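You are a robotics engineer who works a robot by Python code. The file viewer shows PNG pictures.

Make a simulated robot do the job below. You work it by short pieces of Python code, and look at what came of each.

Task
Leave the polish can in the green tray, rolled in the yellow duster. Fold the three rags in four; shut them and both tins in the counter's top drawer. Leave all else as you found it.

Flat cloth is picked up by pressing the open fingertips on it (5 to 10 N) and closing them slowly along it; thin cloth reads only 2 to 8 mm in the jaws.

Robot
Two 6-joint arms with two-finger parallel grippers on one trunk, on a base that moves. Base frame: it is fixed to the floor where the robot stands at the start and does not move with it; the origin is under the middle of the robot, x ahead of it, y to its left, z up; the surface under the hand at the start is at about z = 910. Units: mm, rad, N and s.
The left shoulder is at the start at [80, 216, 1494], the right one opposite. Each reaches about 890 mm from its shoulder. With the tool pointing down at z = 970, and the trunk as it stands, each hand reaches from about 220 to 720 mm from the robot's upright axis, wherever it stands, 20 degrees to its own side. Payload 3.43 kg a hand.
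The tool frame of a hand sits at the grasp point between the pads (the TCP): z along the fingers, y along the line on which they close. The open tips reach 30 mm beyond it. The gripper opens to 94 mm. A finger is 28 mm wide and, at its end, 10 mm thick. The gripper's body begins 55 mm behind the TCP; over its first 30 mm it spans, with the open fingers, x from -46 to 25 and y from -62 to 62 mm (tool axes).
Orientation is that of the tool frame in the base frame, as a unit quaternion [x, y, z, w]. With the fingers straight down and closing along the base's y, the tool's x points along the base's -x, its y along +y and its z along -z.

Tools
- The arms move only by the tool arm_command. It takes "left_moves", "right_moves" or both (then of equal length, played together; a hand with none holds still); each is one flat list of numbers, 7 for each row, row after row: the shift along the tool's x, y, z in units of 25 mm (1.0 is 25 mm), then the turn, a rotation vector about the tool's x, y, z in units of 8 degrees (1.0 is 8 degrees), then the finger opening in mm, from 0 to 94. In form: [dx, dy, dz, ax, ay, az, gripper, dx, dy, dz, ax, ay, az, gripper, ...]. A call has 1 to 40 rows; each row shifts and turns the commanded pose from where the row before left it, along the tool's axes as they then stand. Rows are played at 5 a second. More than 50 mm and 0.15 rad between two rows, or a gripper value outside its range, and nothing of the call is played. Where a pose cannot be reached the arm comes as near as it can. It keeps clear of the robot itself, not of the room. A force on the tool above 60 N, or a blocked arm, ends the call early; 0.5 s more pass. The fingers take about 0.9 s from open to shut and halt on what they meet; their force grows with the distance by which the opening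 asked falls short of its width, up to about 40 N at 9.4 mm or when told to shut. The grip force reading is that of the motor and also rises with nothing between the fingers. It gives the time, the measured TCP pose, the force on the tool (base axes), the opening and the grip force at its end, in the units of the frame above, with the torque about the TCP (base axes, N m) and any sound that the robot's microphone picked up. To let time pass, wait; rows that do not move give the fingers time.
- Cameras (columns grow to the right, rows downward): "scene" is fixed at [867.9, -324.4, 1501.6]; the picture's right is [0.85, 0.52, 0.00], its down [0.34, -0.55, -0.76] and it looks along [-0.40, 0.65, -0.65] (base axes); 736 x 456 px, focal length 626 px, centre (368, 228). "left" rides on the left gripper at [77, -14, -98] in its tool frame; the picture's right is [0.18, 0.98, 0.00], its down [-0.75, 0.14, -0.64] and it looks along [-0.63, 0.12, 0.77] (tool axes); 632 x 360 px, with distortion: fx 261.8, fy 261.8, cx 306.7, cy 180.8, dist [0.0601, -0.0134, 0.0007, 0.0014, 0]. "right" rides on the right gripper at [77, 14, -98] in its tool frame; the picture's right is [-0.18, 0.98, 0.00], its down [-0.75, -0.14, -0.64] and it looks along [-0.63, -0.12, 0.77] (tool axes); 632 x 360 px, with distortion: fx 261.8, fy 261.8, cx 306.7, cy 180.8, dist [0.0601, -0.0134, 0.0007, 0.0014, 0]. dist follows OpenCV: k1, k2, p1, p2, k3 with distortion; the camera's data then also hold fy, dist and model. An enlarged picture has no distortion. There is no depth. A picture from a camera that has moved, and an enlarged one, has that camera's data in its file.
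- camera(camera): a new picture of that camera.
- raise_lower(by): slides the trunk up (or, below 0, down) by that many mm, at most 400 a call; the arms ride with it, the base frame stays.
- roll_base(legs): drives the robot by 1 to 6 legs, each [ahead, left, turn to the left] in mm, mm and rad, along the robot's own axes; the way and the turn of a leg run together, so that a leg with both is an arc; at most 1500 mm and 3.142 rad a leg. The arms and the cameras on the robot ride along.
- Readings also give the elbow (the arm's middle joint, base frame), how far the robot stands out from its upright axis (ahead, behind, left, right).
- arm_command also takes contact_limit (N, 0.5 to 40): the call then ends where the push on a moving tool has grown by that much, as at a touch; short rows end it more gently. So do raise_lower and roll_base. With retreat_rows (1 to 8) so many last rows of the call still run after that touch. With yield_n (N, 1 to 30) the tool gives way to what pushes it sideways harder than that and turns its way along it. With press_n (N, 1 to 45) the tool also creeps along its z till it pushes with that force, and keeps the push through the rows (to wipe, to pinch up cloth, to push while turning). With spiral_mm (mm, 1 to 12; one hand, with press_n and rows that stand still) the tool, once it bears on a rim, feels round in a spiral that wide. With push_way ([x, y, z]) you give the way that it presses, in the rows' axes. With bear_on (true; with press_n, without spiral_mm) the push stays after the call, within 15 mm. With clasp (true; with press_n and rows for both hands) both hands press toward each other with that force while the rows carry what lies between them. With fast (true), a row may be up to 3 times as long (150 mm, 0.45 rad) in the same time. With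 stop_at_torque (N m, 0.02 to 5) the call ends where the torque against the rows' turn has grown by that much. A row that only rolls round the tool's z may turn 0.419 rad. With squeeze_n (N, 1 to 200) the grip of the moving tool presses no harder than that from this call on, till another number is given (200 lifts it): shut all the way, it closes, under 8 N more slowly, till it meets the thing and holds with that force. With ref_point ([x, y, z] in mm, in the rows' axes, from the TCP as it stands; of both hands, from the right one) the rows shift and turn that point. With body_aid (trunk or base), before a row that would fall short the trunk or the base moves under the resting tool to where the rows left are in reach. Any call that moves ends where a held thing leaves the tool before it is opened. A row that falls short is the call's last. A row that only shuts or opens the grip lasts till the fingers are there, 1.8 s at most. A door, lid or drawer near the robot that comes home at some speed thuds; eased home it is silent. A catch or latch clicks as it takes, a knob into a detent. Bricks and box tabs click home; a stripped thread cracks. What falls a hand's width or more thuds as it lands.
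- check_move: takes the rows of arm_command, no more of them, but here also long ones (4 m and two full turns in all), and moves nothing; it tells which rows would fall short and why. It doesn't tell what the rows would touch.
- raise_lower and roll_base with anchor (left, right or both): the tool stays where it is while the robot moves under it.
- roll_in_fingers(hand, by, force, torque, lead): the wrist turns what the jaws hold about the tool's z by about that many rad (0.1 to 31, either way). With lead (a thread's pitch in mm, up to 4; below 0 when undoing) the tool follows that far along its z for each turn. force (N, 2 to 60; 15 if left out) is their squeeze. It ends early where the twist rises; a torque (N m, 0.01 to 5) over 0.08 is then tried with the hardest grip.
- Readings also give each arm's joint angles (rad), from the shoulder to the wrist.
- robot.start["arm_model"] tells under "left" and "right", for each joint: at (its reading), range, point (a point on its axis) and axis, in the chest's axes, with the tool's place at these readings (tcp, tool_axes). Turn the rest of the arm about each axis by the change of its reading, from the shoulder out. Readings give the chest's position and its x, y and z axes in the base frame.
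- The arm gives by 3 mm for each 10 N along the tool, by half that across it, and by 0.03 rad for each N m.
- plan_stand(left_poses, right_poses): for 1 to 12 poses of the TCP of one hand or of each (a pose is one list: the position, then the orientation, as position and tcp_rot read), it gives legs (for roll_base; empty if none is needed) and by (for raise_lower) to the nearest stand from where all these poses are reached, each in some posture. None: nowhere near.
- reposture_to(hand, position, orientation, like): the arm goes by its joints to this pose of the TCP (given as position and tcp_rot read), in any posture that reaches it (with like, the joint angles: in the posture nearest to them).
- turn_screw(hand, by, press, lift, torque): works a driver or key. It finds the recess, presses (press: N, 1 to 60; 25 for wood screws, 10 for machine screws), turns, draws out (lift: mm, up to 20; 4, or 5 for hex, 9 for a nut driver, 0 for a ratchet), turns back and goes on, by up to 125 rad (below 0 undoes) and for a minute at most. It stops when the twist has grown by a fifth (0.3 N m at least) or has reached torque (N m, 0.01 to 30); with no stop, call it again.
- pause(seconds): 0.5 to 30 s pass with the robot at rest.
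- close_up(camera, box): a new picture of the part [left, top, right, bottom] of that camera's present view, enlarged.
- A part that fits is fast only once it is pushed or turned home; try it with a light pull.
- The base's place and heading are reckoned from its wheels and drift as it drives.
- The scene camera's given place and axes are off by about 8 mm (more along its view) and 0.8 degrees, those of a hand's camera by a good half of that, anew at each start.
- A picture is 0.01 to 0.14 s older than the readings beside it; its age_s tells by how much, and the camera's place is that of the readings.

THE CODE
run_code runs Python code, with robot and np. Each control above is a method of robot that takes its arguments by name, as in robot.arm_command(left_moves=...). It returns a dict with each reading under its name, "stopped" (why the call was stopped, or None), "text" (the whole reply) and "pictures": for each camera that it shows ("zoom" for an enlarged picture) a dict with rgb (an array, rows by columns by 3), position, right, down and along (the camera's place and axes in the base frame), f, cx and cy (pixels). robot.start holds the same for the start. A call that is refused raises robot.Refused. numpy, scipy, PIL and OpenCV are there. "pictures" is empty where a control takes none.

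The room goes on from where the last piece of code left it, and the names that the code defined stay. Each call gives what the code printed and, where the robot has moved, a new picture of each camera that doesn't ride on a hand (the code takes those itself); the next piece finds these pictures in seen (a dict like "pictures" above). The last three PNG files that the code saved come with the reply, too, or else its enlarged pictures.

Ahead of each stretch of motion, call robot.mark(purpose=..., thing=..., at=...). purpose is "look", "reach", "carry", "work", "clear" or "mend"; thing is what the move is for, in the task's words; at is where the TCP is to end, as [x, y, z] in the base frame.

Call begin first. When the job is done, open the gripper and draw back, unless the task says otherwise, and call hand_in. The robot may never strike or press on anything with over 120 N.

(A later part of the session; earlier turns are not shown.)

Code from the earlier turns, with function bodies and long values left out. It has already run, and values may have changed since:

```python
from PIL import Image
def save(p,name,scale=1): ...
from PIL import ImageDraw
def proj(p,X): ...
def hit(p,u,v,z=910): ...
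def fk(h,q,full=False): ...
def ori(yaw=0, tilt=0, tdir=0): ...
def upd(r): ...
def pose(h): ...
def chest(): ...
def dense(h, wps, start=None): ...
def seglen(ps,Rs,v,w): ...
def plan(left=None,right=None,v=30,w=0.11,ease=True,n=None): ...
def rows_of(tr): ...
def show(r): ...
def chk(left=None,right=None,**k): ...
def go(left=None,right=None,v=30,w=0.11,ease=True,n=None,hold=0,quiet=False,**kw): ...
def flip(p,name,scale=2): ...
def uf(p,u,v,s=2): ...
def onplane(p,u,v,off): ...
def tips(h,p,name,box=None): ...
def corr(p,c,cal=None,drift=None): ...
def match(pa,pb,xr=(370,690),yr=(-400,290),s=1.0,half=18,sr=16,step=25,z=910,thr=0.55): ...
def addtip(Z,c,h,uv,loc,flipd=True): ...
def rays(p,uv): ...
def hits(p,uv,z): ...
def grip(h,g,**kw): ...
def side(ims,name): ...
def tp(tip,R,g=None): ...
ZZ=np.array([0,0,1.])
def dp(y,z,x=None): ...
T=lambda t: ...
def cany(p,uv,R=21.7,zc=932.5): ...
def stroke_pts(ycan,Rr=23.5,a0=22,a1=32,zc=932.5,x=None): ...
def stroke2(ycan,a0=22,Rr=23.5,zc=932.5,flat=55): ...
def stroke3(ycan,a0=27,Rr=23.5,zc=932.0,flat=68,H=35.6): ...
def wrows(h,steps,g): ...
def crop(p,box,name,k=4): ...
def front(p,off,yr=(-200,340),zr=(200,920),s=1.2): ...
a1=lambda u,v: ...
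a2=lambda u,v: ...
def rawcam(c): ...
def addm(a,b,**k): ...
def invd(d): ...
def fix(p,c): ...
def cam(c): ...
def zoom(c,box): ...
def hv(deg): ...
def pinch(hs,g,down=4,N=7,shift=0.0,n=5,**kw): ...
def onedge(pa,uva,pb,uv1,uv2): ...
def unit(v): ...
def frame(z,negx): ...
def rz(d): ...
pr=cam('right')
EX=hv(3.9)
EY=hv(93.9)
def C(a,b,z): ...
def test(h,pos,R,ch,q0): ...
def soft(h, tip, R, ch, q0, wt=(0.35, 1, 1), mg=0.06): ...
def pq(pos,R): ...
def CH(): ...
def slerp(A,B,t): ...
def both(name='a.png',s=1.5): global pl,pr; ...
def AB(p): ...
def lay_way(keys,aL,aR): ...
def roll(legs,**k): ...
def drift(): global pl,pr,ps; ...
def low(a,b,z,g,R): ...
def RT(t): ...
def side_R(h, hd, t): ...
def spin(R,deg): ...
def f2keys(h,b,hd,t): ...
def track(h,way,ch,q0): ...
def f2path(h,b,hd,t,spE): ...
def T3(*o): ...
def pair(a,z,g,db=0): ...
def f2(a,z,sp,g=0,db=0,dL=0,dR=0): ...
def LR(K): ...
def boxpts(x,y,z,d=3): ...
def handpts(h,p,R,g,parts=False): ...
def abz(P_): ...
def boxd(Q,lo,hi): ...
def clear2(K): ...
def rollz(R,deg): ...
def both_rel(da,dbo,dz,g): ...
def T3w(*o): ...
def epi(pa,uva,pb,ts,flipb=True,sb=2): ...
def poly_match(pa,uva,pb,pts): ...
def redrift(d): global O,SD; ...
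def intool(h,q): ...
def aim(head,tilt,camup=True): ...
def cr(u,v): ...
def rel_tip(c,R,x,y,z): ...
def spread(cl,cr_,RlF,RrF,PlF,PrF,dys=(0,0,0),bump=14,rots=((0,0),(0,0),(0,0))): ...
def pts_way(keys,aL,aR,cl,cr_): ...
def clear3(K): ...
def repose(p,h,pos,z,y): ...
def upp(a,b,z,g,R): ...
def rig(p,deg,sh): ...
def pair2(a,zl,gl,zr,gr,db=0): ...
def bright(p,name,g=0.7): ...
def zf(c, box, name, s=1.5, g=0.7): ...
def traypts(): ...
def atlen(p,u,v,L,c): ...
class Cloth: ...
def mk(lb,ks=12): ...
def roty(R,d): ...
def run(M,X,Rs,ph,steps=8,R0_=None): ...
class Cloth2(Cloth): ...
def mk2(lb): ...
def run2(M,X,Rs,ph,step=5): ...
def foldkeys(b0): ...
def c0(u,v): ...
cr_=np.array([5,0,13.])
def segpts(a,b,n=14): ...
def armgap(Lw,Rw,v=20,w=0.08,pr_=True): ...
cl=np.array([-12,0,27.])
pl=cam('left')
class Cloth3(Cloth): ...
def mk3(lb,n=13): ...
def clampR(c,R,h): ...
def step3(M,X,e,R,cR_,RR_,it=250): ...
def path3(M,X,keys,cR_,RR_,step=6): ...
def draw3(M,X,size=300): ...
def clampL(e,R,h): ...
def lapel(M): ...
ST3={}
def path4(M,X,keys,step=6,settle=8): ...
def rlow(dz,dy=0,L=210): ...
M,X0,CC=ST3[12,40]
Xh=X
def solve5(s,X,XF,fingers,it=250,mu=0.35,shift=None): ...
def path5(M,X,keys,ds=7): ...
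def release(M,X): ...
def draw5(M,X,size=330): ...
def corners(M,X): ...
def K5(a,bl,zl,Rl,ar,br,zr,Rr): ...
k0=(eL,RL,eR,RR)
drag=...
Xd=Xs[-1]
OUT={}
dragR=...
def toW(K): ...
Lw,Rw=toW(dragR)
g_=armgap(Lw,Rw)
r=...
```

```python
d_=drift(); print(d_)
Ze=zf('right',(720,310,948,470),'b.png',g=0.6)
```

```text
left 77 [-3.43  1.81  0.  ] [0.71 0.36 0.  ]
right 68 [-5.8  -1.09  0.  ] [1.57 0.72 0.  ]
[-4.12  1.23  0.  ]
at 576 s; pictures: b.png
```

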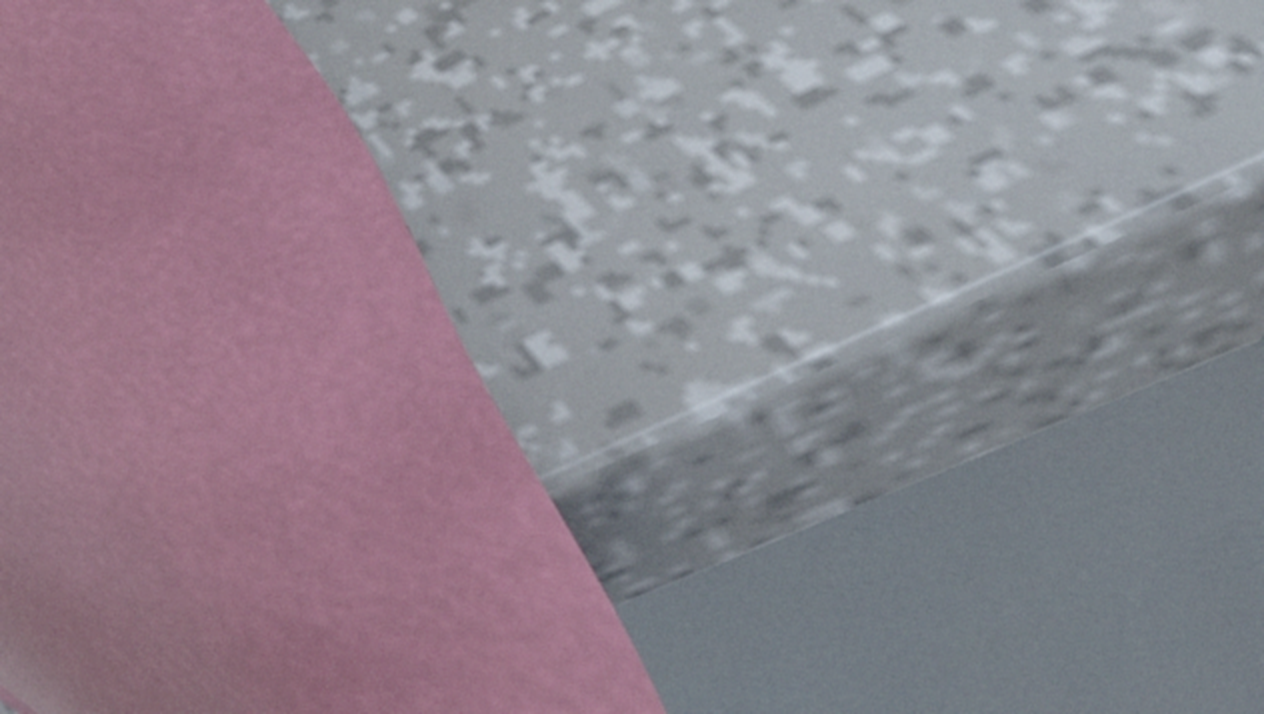

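```python
print([AB(hit(*uf(Ze,u,v),909)).tolist() for u,v in ((560,472),(900,320),(1250,163))])
print([AB(hit(*uf(Ze,u,v),870)).tolist() for u,v in ((630,598),(950,465),(1250,343))])
redrift((-4.3,0.6))
pL,RL=pose('left'); pR,RR=pose('right'); eL=pL+RL@cl; eR=pR+RR@cr_; print(AB(eL),AB(eR))
```

```text
[[2.4, -288.6, 909.0], [3.0, -329.4, 909.0], [3.6, -366.4, 909.0]]
[[1.1, -285.5, 870.0], [1.7, -326.5, 870.0], [1.9, -360.5, 870.0]]
SD [-6.25  4.96  1.49] O [368.08   4.21   0.  ]
[ 189.9 -228.5 1099.2] [ -21.3 -233.7 1118.3]
at 576 s; pictures: none, as the robot has not moved
```

```python
redrift((4.3+1.0,-0.6))
dragR=[K5(191,-156,1054,(20,21,12),-22,-165,1070,(5,42,76)),K5(194,-96,1008,(27,21,-8),-19,-108,1020,(4,40,78))]
Lw,Rw=toW(dragR); g_=armgap(Lw,Rw); r=chk(Lw,Rw,v=16,w=0.08); clear2(list(zip(Lw,Rw)))
if 'every row' in r['text'] and min(g_)>115:
    r=go(Lw,Rw,v=15,w=0.08)
    both(); Zs=zoom('scene',[0,280,260,456]); save(Zs,'b.png',1.5)
```

```text
SD [-0.95  4.36  1.49] O [373.38   3.61   0.  ]
gap [123, 125, 127, 131, 134, 138, 142, 145, 149, 152, 154]
12 rows: every row is in reach
hands 21 slab 131.5 over top 131
hands 26 slab 85.5 over top 86
left miss [-0.8  0.7 -0.3] ang 0.6
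right miss [ 0.1 -0.   1.2] ang 0.5
t 579.0 stopped: None chest [-78.7, -233.2, 1504.7]
  left [553.0, -82.5, 1029.4] z [0.35, -0.05, -0.94] y [-0.41, 0.89, -0.2] F [-8.6, -0.2, 0.4] open 1.7 gf 39.9
  right [365.1, -113.6, 1032.0] z [0.14, 0.63, -0.76] y [-0.12, 0.78, 0.62] F [11.2, -2.5, -3.1] open 1.9 gf 40.1
   left joints allow a turn about the tool's z of [3.491, -2.269]
   right joints allow a turn about the tool's z of [2.443, -3.491]
   stops so far 2
at 579 s; pictures: scene, a.png, b.png
```

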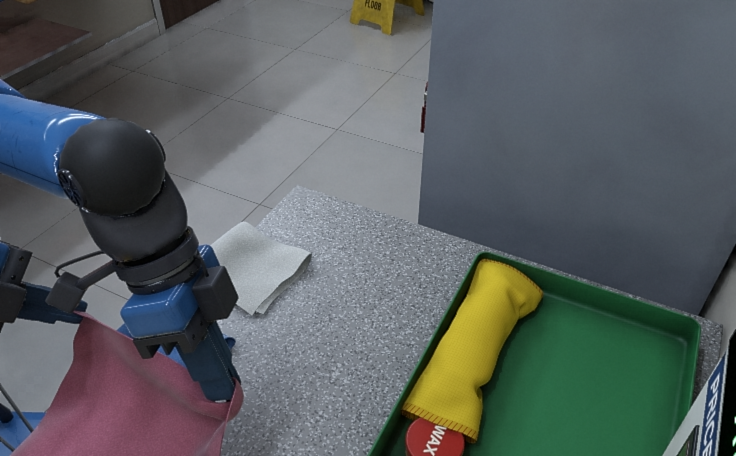

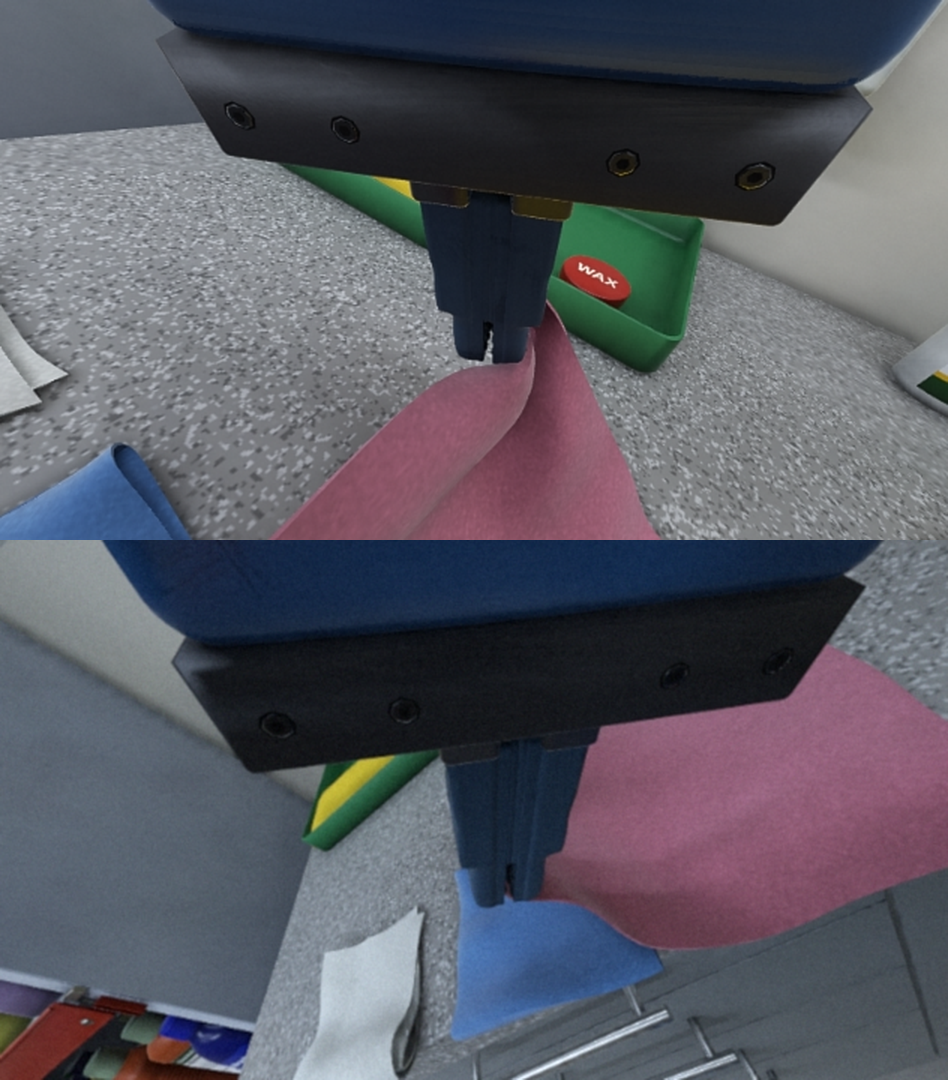

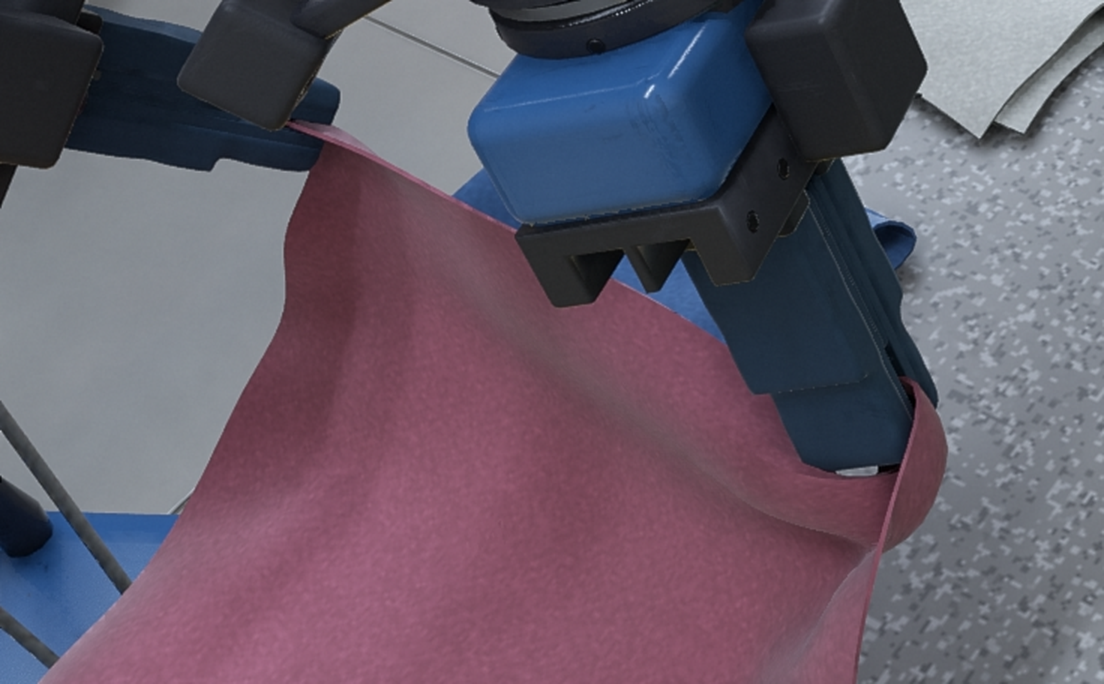

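```python
pL,RL=pose('left'); pR,RR=pose('right'); eL=pL+RL@cl; eR=pR+RR@cr_; print(AB(eL),AB(eR))
M,_,CC=ST3[12,40]; PH=40
kn=(eL,RL,eR,RR)
Xn=path5(M,Xd,[drag[-1],kn])[-1]; print(corners(M,Xn))
def overlay(M,X,p,fn,scale,flipd):
    I=Image.open(fn); D=ImageDraw.Draw(I); n=M.n; G=X.reshape(n,n,3)
    for P_,col in ((G[0],'red'),(G[:,0],'blue'),(G[:,-1],'orange'),(G[-1],'green')):
        uv=proj(p,P_); uv=(np.array(p['rgb'].shape[1::-1])-uv if flipd else uv)*scale; D.line([tuple(x) for x in uv],fill=col,width=2)
    I.save(fn)
Zs=zoom('scene',[0,280,260,456]); save(Zs,'b.png',1.5); overlay(M,Xn,Zs,'b.png',1.5,False)
def relL(M,X,rkeys,lb=None):
    M2=mk3(lb or M.lb); b=M.n*(M.n-1); M2.setup([b,b-M.n,b+1]); M2.damp=10
    for k in range(14): X=solve5(M2,X,np.array(clampR(*rkeys[0],M.h)),[],120)
    M2.damp=2
    for (r0,A),(r1,B) in zip(rkeys[:-1],rkeys[1:]):
        n_=max(2,int(np.linalg.norm(r1-r0)/6))
        for t in np.linspace(0,1,n_+1)[1:]: X=solve5(M2,X,np.array(clampR(r0+(r1-r0)*t,slerp(A,B,t),M.h)),[],150)
    return X
arc=[kn,K5(190,-150,1006,(22,22,15),-20,-158,1017,(4,38,80)),K5(190,-205,988,(15,26,45),-21,-210,991,(4,38,82)),K5(190,-240,962,(10,30,60),-22,-232,965,(4,38,84))]
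Xa=path5(M,Xn,arc); ims=[]
endR=(C(-23,-243,943),ori(4,36,84))
for i in (1,2):
    Xr=relL(M,Xa[i],[(k[2],k[3]) for k in arc[i+1:]]+[endR]); print(i,corners(M,Xa[i]),'\n   ',corners(M,Xr)); ims+=[draw5(M,Xa[i],300),draw5(M,Xr,300)]
side(ims,'a.png')
```

```text
[ 193.1  -95.4 1007.6] [ -18.8 -108.  1021.1]
FL [ 184.  -98. 1010.] F [ 217. -263.  912.] | BL [ -19. -108. 1021.] BR [  -6. -249.  874.]
1 FL [ 181. -208.  990.] F [ 216. -270.  912.] | BL [ -21. -210.  991.] BR [ -21. -247.  896.] 
    FL [ 178. -218.  916.] F [ 212. -268.  912.] | BL [ -23. -243.  943.] BR [ -10. -253.  874.]
2 FL [ 181. -242.  964.] F [ 218. -276.  912.] | BL [ -22. -232.  965.] BR [ -13. -248.  885.] 
    FL [ 218. -274.  922.] F [ 216. -276.  912.] | BL [ -23. -243.  943.] BR [ -17. -253.  892.]
at 579 s; pictures: b.png, a.png
```

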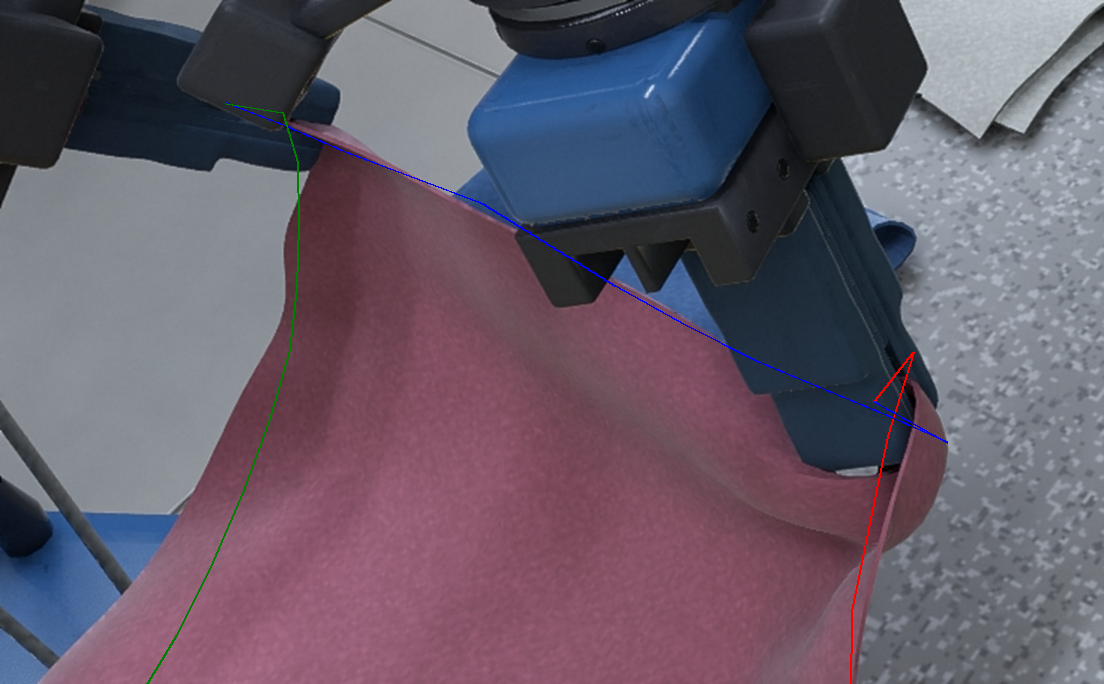

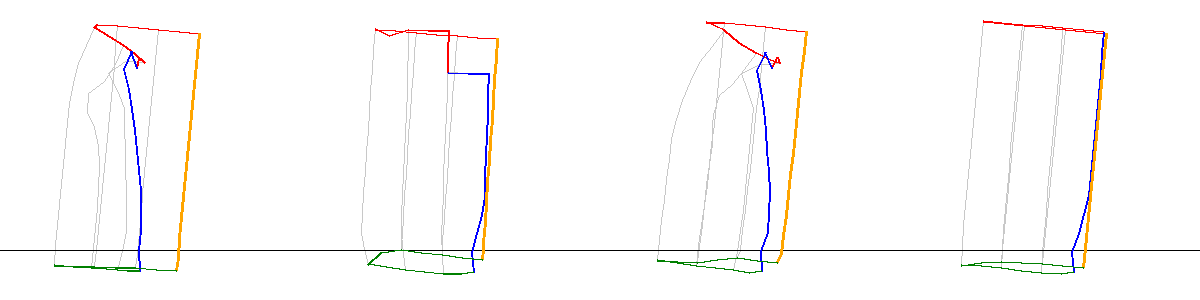

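```python
arcR=[K5(190,-150,1006,(22,22,15),-20,-158,1017,(4,40,80)),K5(188,-207,988,(15,25,42),-23,-210,992,(4,42,82))]
Lw,Rw=toW(arcR); Lw2,Rw2=toW([K5(188,-242,962,(10,29,58),-24,-235,965,(4,44,82))])
g_=armgap(Lw+Lw2,Rw+Rw2); r=chk(Lw+Lw2,Rw+Rw2,v=15,w=0.08); clear2(list(zip(Lw+Lw2,Rw+Rw2)))
if 'every row' in r['text'] and min(g_)>115:
    r=go(Lw,Rw,v=14,w=0.08)
    both()
```

```text
gap [154, 152, 149, 146, 142, 142, 143, 143, 146, 150, 157]
13 rows: every row is in reach
hands 12 slab 83.1 over top 83
hands 13 slab 63.6 over top 64
hands 21 slab 37.3 over top 37
left miss [ 1.3 -0.5 -0.2] ang 0.5
right miss [-0.9  0.2  0.1] ang 0.4
t 581.6 stopped: None chest [-78.8, -233.8, 1504.7]
  left [557.0, -200.7, 1007.8] z [0.32, 0.28, -0.91] y [-0.3, 0.94, 0.19] F [-6.4, 3.1, 0.5] open 1.7 gf 40.0
  right [367.6, -215.8, 1002.5] z [0.09, 0.66, -0.74] y [-0.1, 0.75, 0.66] F [10.2, -2.1, -2.4] open 1.9 gf 39.4
   left joints allow a turn about the tool's z of [3.665, -2.269]
   right joints allow a turn about the tool's z of [1.222, -3.142]
   stops so far 2
at 582 s; pictures: scene, a.png
```

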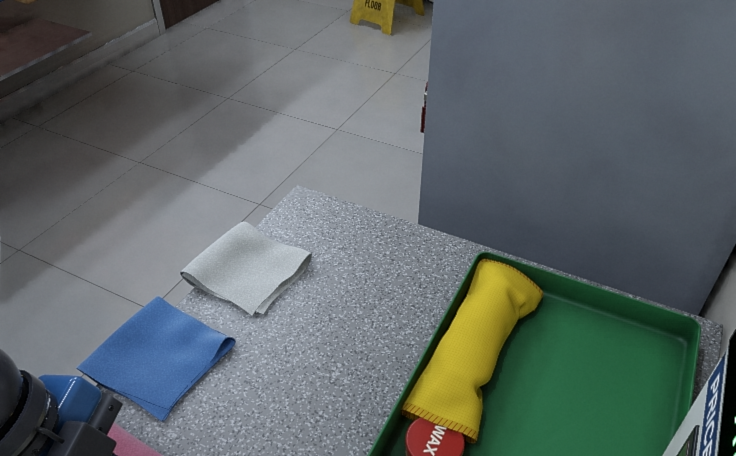

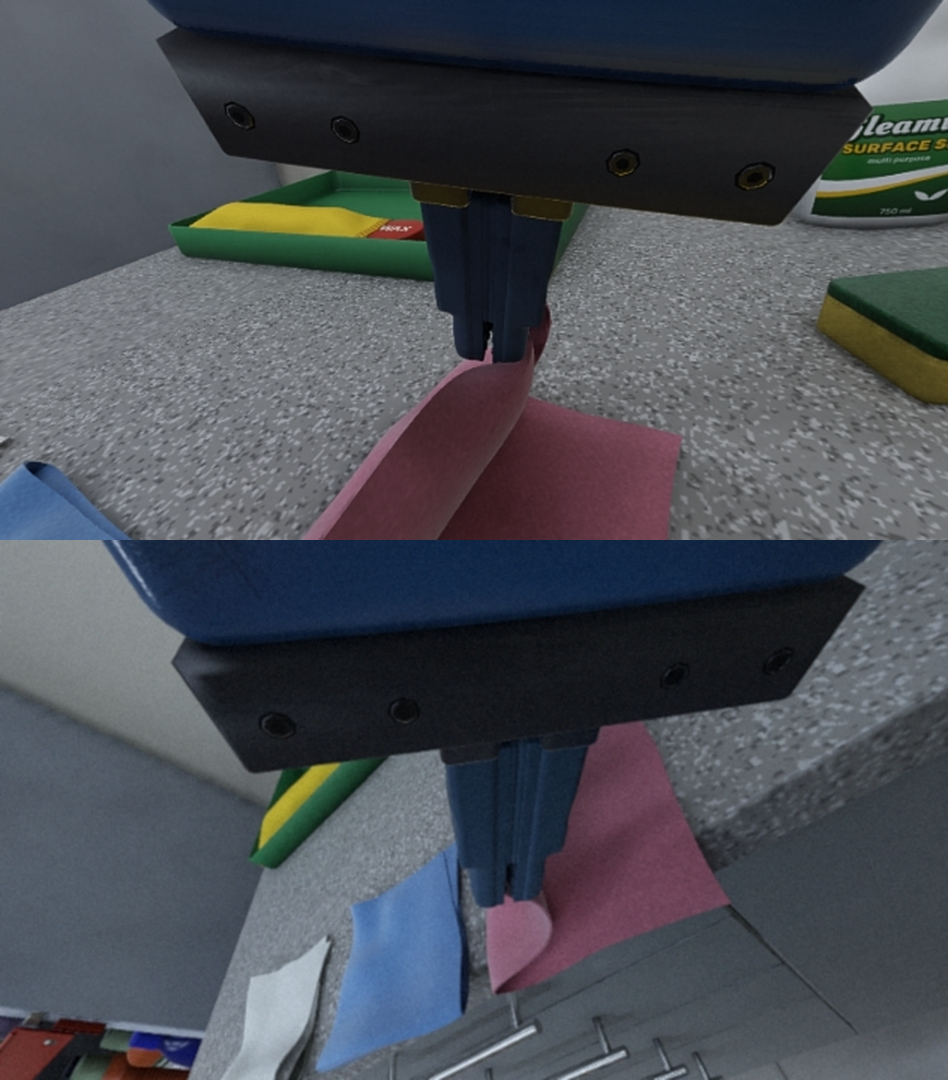

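```python
print('F',AB(hit(*uf(pl,682,436,1.5),912)),'edge',AB(hit(*uf(pl,668,538,1.5),912)),'side',AB(hit(*uf(pl,530,398,1.5),912)))
for nm,uv,z in (('edge',(645,728),912),('edge',(690,830),912),('BR',(729,905),905),('BR',(729,905),911),('side',(600,945),908),('loop',(497,992),922)): print(nm,AB(hit(*uf(pr,uv[0],uv[1]-540,1.5),z)))
pL,RL=pose('left'); pR,RR=pose('right'); eL=pL+RL@cl; eR=pR+RR@cr_; print(AB(eL),AB(eR))
Zl=zf('left',(400,280,700,480),'c.png',g=0.6); Zr=zf('right',(440,280,760,480),'b.png',g=0.6)
```

```text
F [ 213.8 -277.3  912. ] edge [ 166.7 -272.6  912. ] side [ 214.8 -206.   912. ]
edge [  74.4 -271.1  912. ]
edge [   1.7 -258.3  912. ]
BR [ -32.3 -252.9  905. ]
BR [ -34.9 -253.4  911. ]
side [ -24.2 -196.2  908. ]
loop [ -27.8 -141.7  922. ]
[ 189.3 -207.5  987.9] [ -23.9 -209.7  992.2]
at 582 s; pictures: c.png, b.png
```

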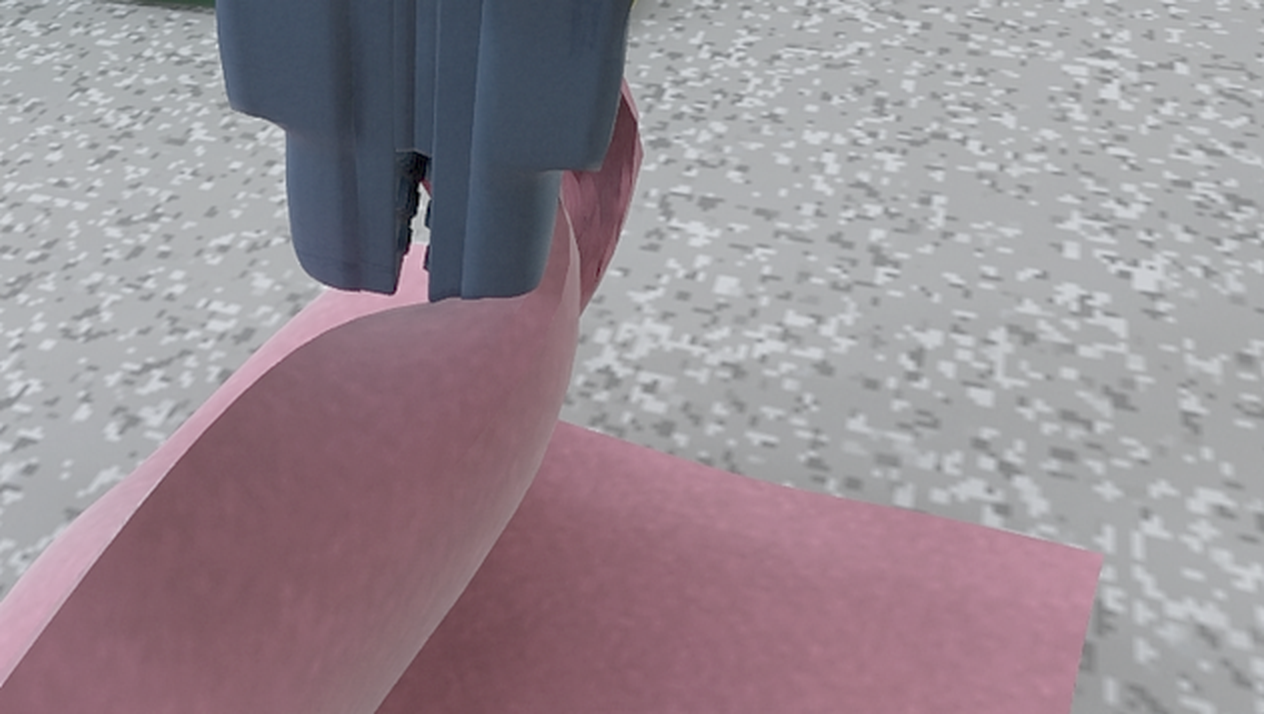

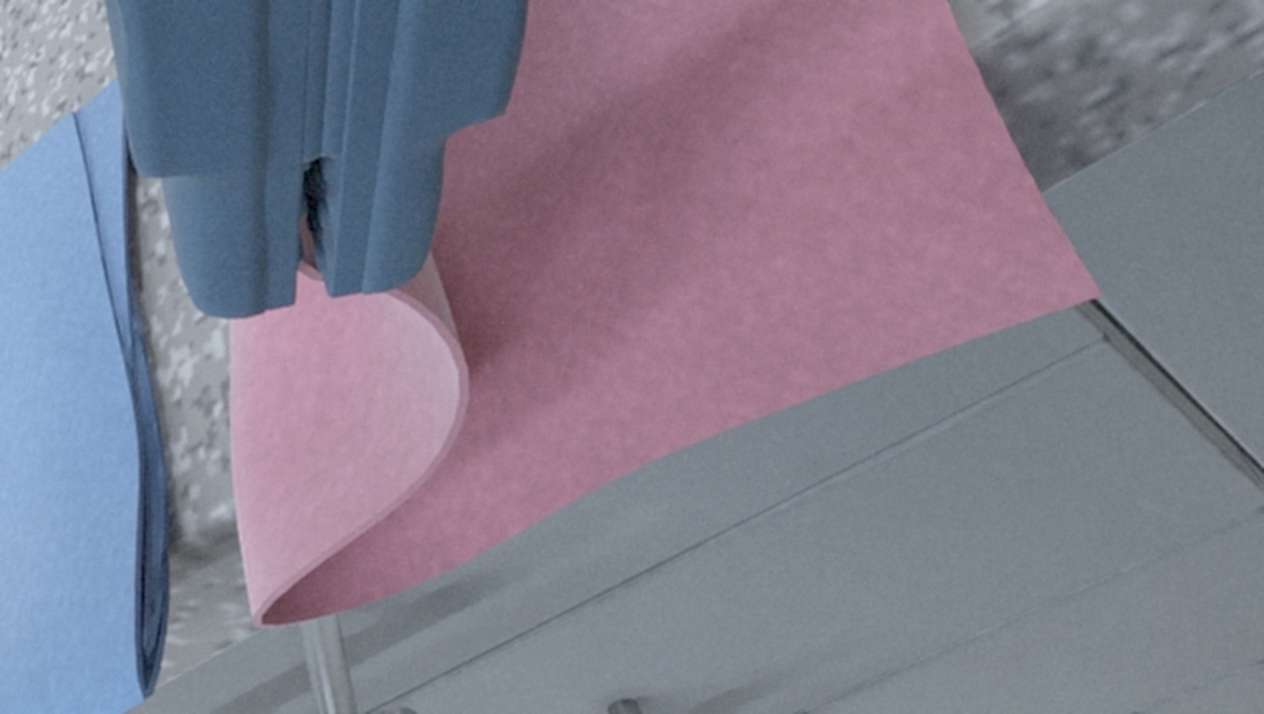

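```python
Lw,Rw=toW([K5(184,-244,962,(10,29,58),-28,-233,966,(4,44,82))])
r=chk(Lw,Rw,v=12); clear2(list(zip(Lw,Rw)))
if 'every row' in r['text']:
    r=go(Lw,Rw,v=12,quiet=True); print(r['stopped'],r['left_wrist_force'])
    pL,RL=pose('left')
    r=go([(pL-2*EX,RL,18)],n=3,ease=False,quiet=True)
    r=go([(pL-22*RL[:,2],RL,20),(pL-45*RL[:,2]+5*EX,RL,22)],v=12)
    r=upd(robot.pause(seconds=0.5)); both()
```

```text
6 rows: every row is in reach
hands 21 slab 37.3 over top 37
None [-6.8, 2.8, 0.1]
left miss [ 0.1 -0.9  0.5] ang 0.3
t 587.1 stopped: None chest [-78.8, -233.5, 1504.7]
  left [550.1, -258.0, 1021.7] z [0.26, 0.41, -0.87] y [-0.22, 0.91, 0.36] F [0.5, 1.9, -0.8] open 21.4 gf 0.0
  right [362.8, -239.1, 975.5] z [0.09, 0.69, -0.72] y [-0.11, 0.73, 0.68] F [1.9, -1.5, 0.6] open 1.9 gf 40.0
   left joints allow a turn about the tool's z of [3.665, -2.094]
   stops so far 2
at 588 s; pictures: scene, a.png
```

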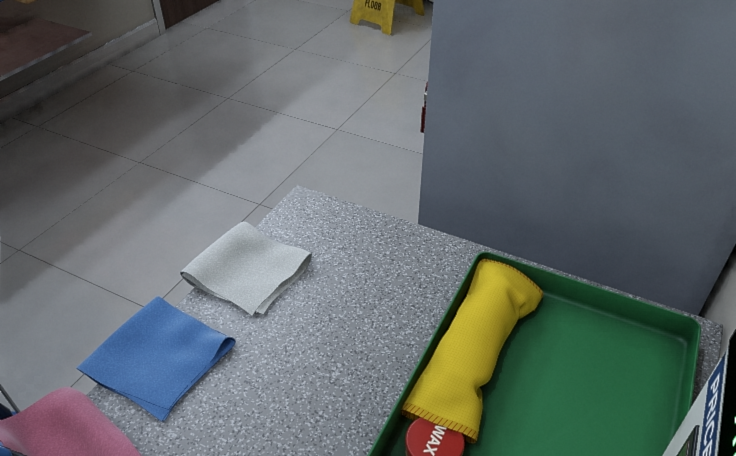

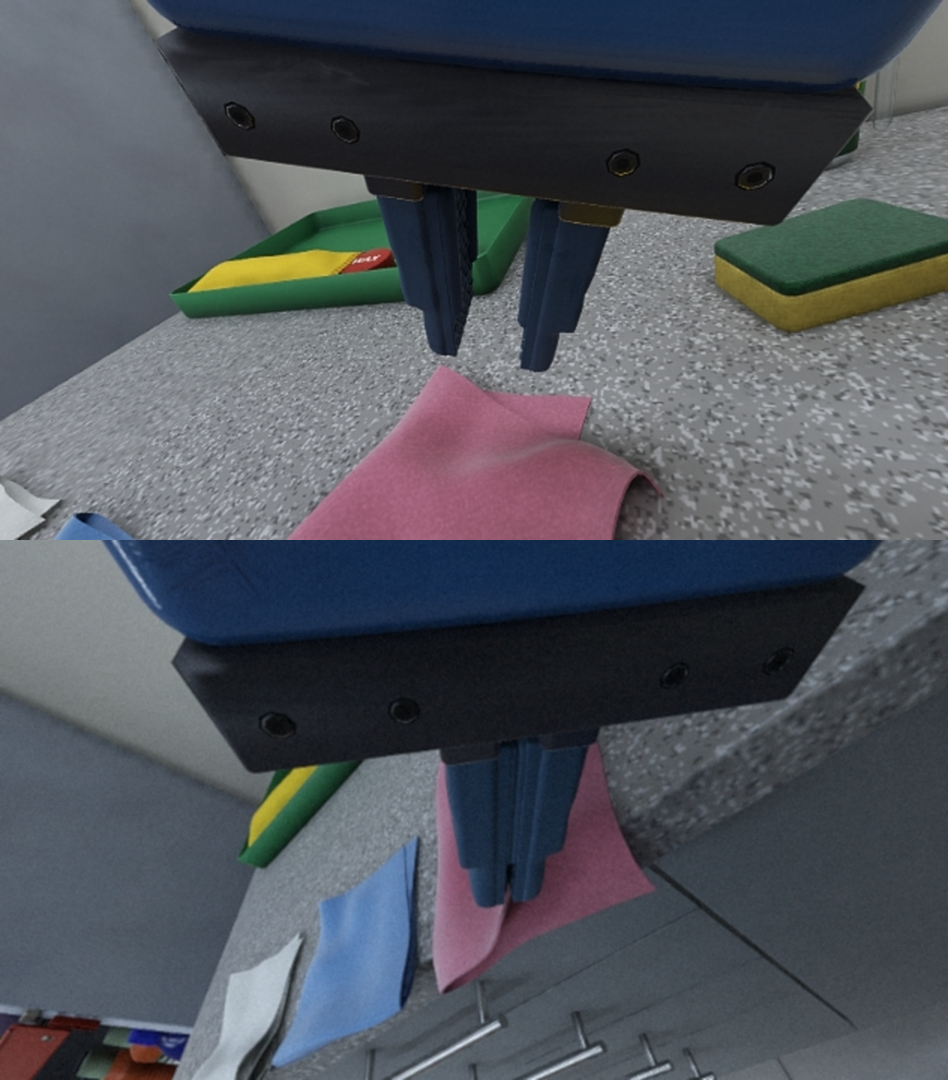

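```python
Zl=zf('left',(400,340,700,540),'c.png',g=0.7); Zl_arch=Zl
for nm,uv,zs in (('F',(590,398),(912,)),('loop',(443,366),(922,930)),('tip',(662,497),(911,)),('archA',(640,474),(925,935,945)),('B1',(580,440),(925,935,945)),('A2',(613,538),(925,935,945))): print(nm,[AB(hit(*uf(pl,*uv,1.5),z)).tolist() for z in zs])
Zs=zoom('scene',[0,370,170,456]); save(Zs,'b.png',1.2)
```

```text
F [[212.5, -276.2, 912.0]]
loop [[223.6, -181.0, 922.0], [215.2, -188.3, 930.0]]
tip [[164.9, -310.0, 911.0]]
archA [[163.9, -303.6, 925.0], [157.2, -305.0, 935.0], [150.4, -306.3, 945.0]]
B1 [[176.2, -278.4, 925.0], [168.6, -281.4, 935.0], [161.1, -284.4, 945.0]]
A2 [[138.6, -295.1, 925.0], [133.5, -297.0, 935.0], [128.4, -298.9, 945.0]]
at 588 s; pictures: c.png, b.png
```

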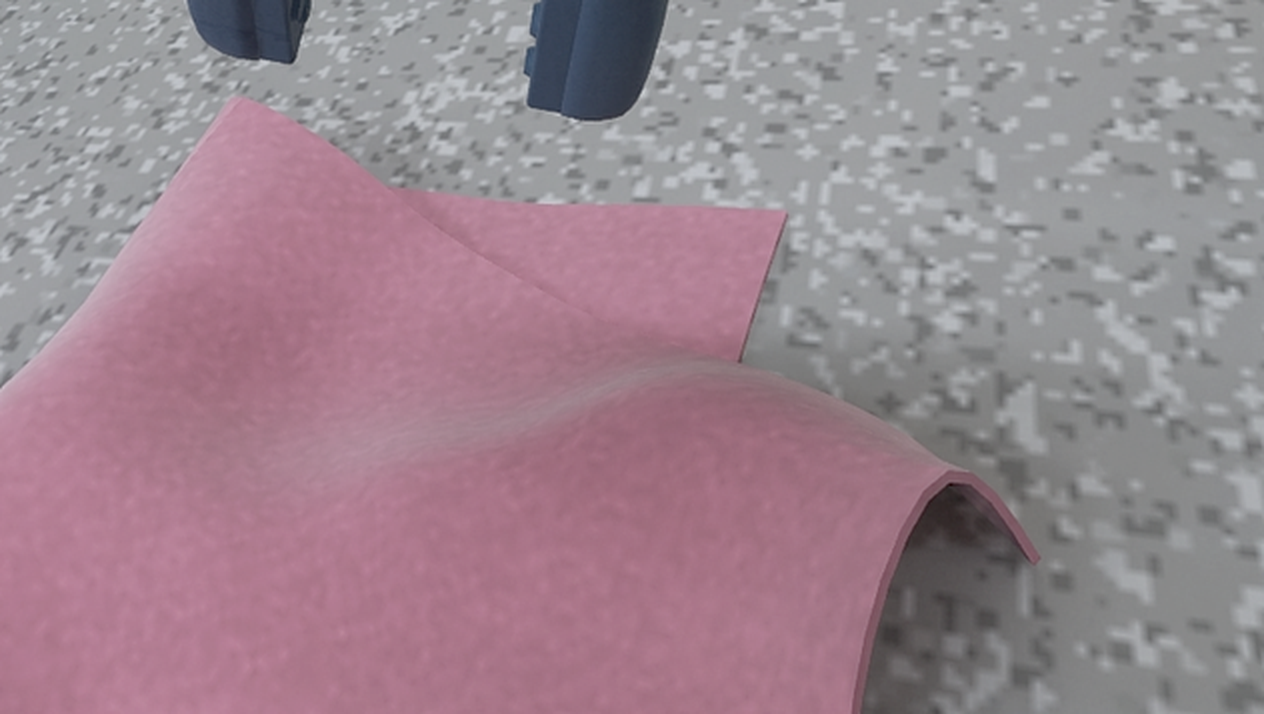

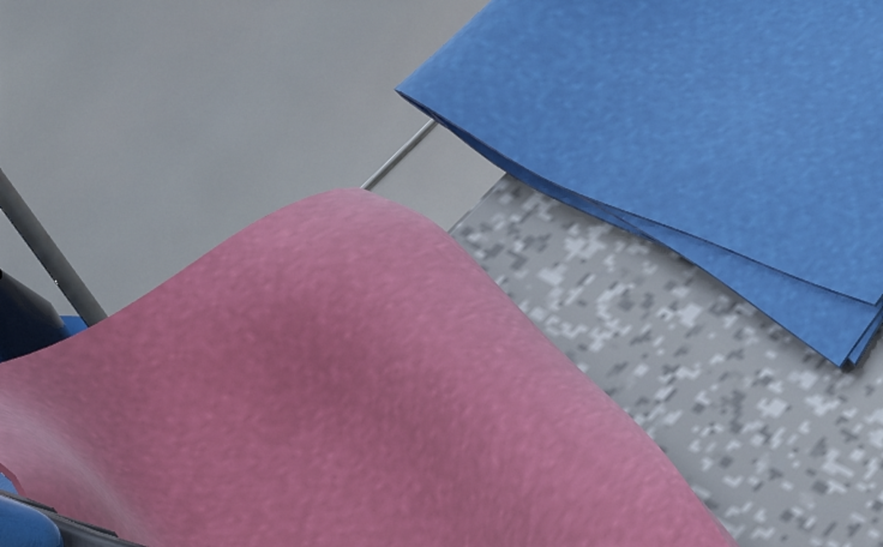

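```python
Rn=ori(4,46,84); Lk=ori(-75,32,-55)
Rw=[(C(-31,-246,941)-Rn@cr_,Rn,0)]
Lw=[tp(C(175,-205,1020),ori(-15,24,10),24)]
r=chk(Lw,Rw); clear2(list(zip(Lw,Rw)))
robot.mark(purpose='work',thing='pink rag, first fold',at=[float(x) for x in Rw[-1][0]])
r=go(Lw,Rw,v=14,quiet=True); print(r['stopped'])
pr=cam('right'); flip(pr,'a.png')
print('BR',AB(hit(*uf(pr,0,0),908)))
```

```text
7 rows: every row is in reach
hands 75 slab 17.3 over top 68
None
BR [-390.7 -484.7  908. ]
at 590 s; pictures: scene, a.png
```

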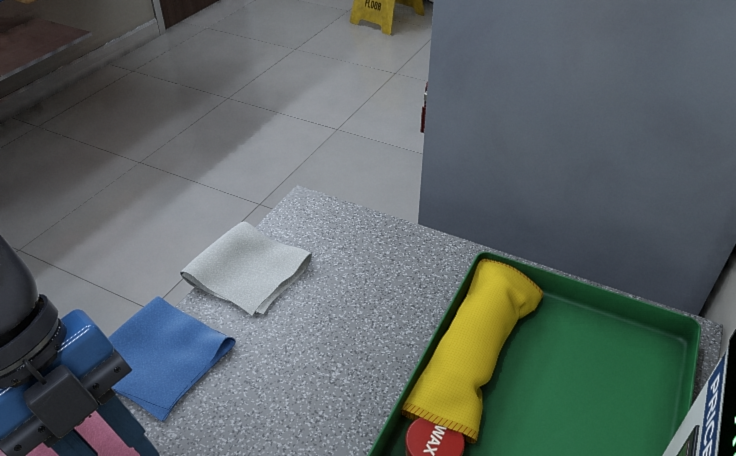

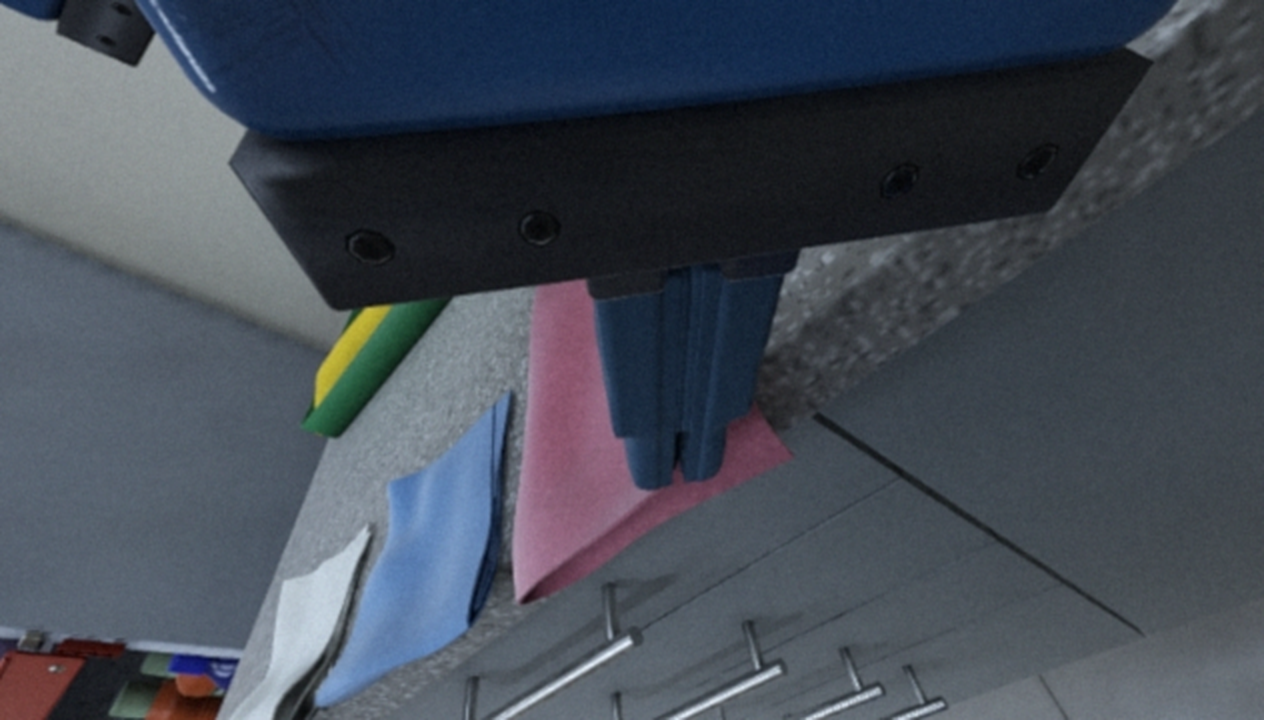

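```python
print('BR',AB(hit(*uf(pr,794,457),908)),'loop',AB(hit(*uf(pr,522,602),918)))
pR,RR=pose('right'); Rf=ori(-16,52,74)
robot.mark(purpose='clear',thing='pink rag',at=[float(x) for x in pR-35*RR[:,2]])
r=go(right=[(pR-2*RR[:,2]+2*ZZ,RR,16)],n=3,ease=False,quiet=True)
Rw=[(pR-26*RR[:,2]-8*EY,RR,20),tp(C(40,-325,965),slerp(RR,Rf,0.6),22),tp(C(140,-342,960),Rf,24)]
r=chk(right=Rw+[tp(C(160,-290,933),Rf,24)],v=20); pL,RL=pose('left'); clear2([((pL,RL,24),w) for w in Rw+[tp(C(160,-290,933),Rf,24)]])
```

```text
BR [ -35.5 -259.4  908. ] loop [ -30.8 -145.5  918. ]
16 rows: every row is in reach
hands 86 slab 28.3 over top 87
hands 105 slab 38.3 over top 38
hands 98 slab 32.7 over top 33
hands 68 slab 5.7 over top 6
at 591 s; pictures: scene
```

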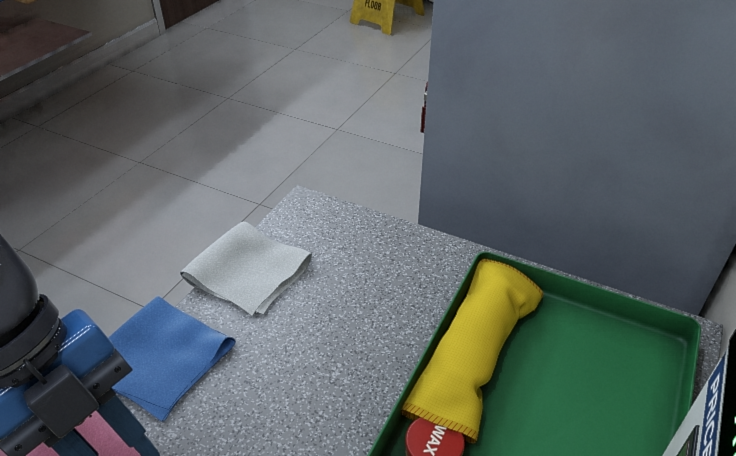

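```python
robot.mark(purpose='mend',thing='pink rag, far corner of the first fold',at=[float(x) for x in Rw[-1][0]])
r=go(right=Rw,v=20)
both(); Zr=zoom('right',[220,10,420,180]); bright(Zr,'b.png',0.6)
```

```text
right miss [ 0.5 -0.2  0.7] ang 0.6
t 594.1 stopped: None chest [-78.7, -233.5, 1504.7]
  left [549.8, -191.1, 1048.1] z [0.4, 0.07, -0.91] y [0.22, 0.96, 0.17] F [0.3, -1.3, -0.5] open 24.5 gf 0.1
  right [530.3, -351.0, 979.2] z [0.22, 0.76, -0.61] y [0.16, 0.59, 0.79] F [1.7, -1.7, -2.5] open 23.8 gf 0.0
   right joints allow a turn about the tool's z of [2.967, -2.967]
   stops so far 2
at 594 s; pictures: scene, a.png, b.png
```

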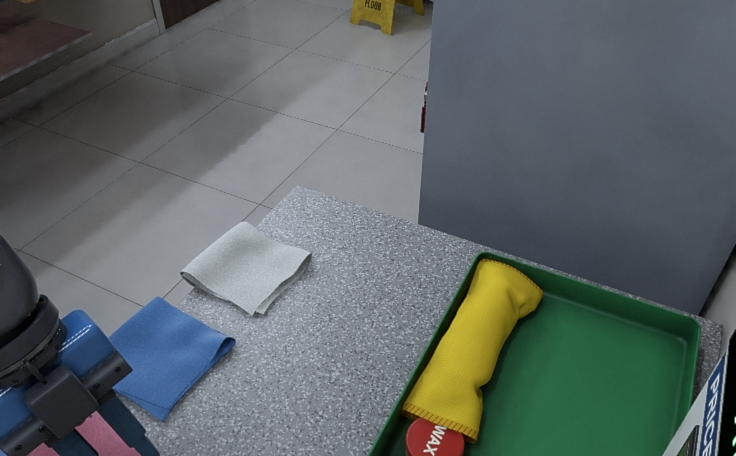

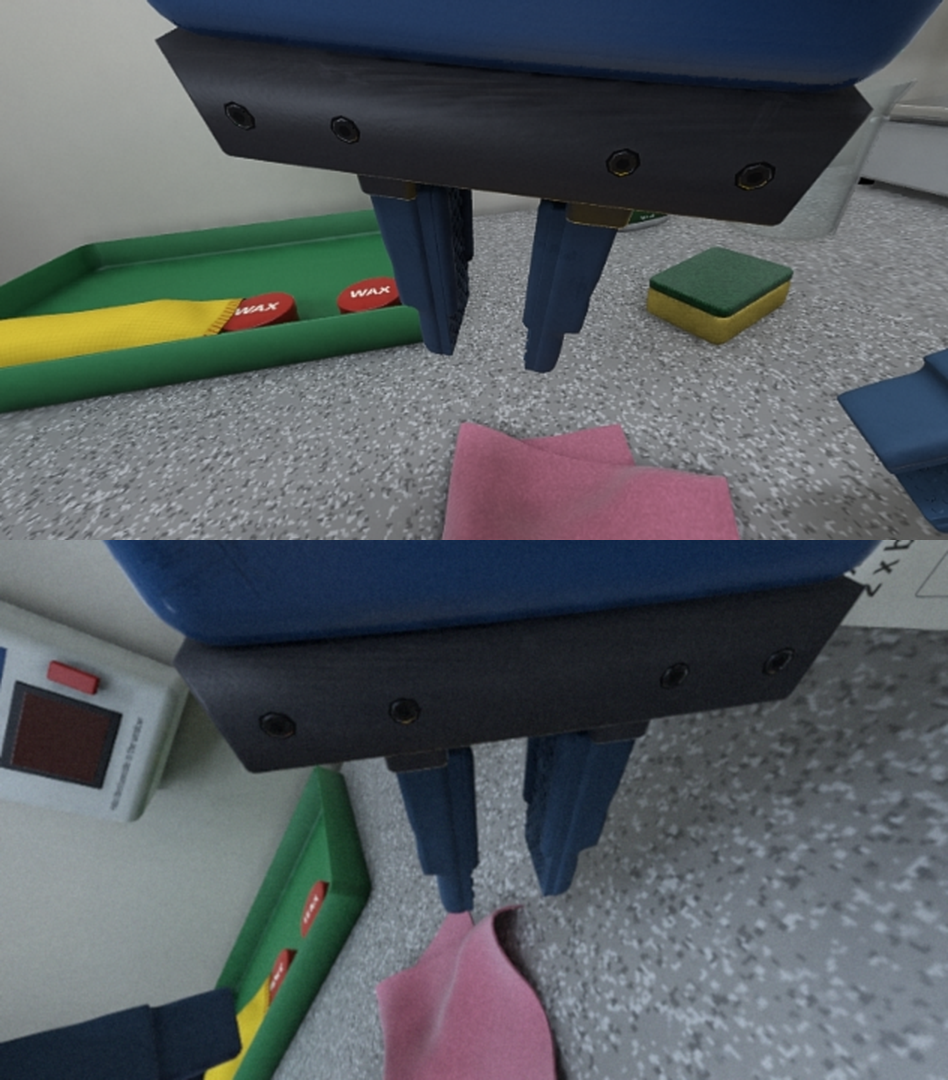

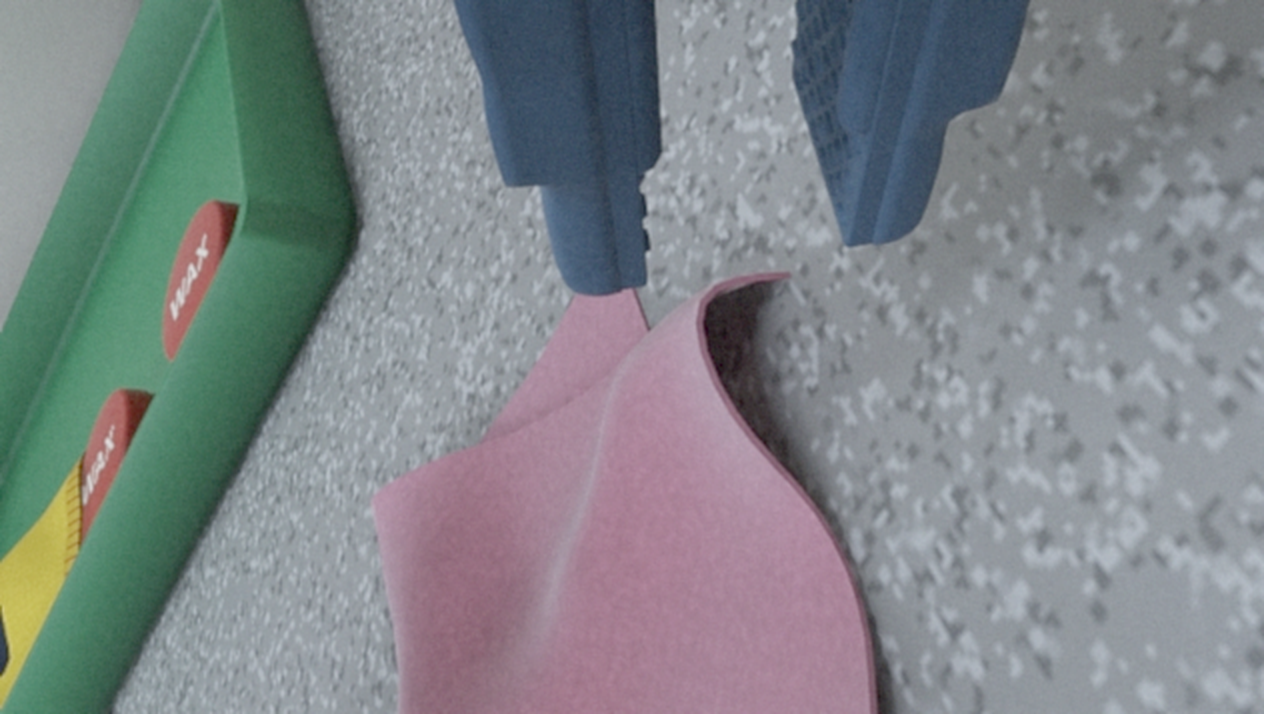

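```python
print('tip',T3(uf(Zr,790,276),uf(Zl_arch,1037,560)))
rim=[uf(Zl_arch,*uv)[1:] for uv in [(1037,560),(1005,512),(975,480),(950,474),(920,503),(893,555),(872,630),(858,712)]]
for uv in [(745,281),(712,293),(701,325),(708,365),(735,415),(780,470)]: print(uv,[AB(x).tolist() for x in poly_match(Zr,uf(Zr,*uv)[1:],Zl_arch,rim)])
print('arch top',T3(uf(Zr,708,297),uf(pl,724,477,1.5)))
print('loop',T3(uf(Zr,374,497),uf(pl,464,423,1.5)))
print('A edge',[AB(hit(*uf(Zr,*uv),914)).round().tolist() for uv in [(830,535),(865,620),(874,700)]])
print('F',AB(hit(*uf(pl,621,426,1.5),912)), 'crease',[AB(hit(*uf(pl,*uv,1.5),920)).round().tolist() for uv in [(452,480),(445,535)]])
```

```text
tip ([165.0, -310.4, 910.7], [0.0, 0.0])
(745, 281) [[165.6, -307.1, 919.2], [174.6, -300.4, 909.6]]
(712, 293) [[162.4, -305.7, 927.8]]
(701, 325) [[145.6, -312.5, 943.2], [159.0, -301.3, 929.2]]
(708, 365) [[152.7, -298.4, 928.9]]
(735, 415) [[144.5, -295.9, 925.6]]
(780, 470) []
arch top ([164.0, -303.7, 926.7], [0.2, 0.2])
loop ([218.2, -184.8, 927.1], [0.1, 0.1])
A edge [[125.0, -292.0, 914.0], [111.0, -290.0, 914.0], [103.0, -285.0, 914.0]]
F [ 211.5 -276.3  912. ] crease [[190.0, -176.0, 920.0], [164.0, -172.0, 920.0]]
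at 594 s; pictures: none, as the robot has not moved
```

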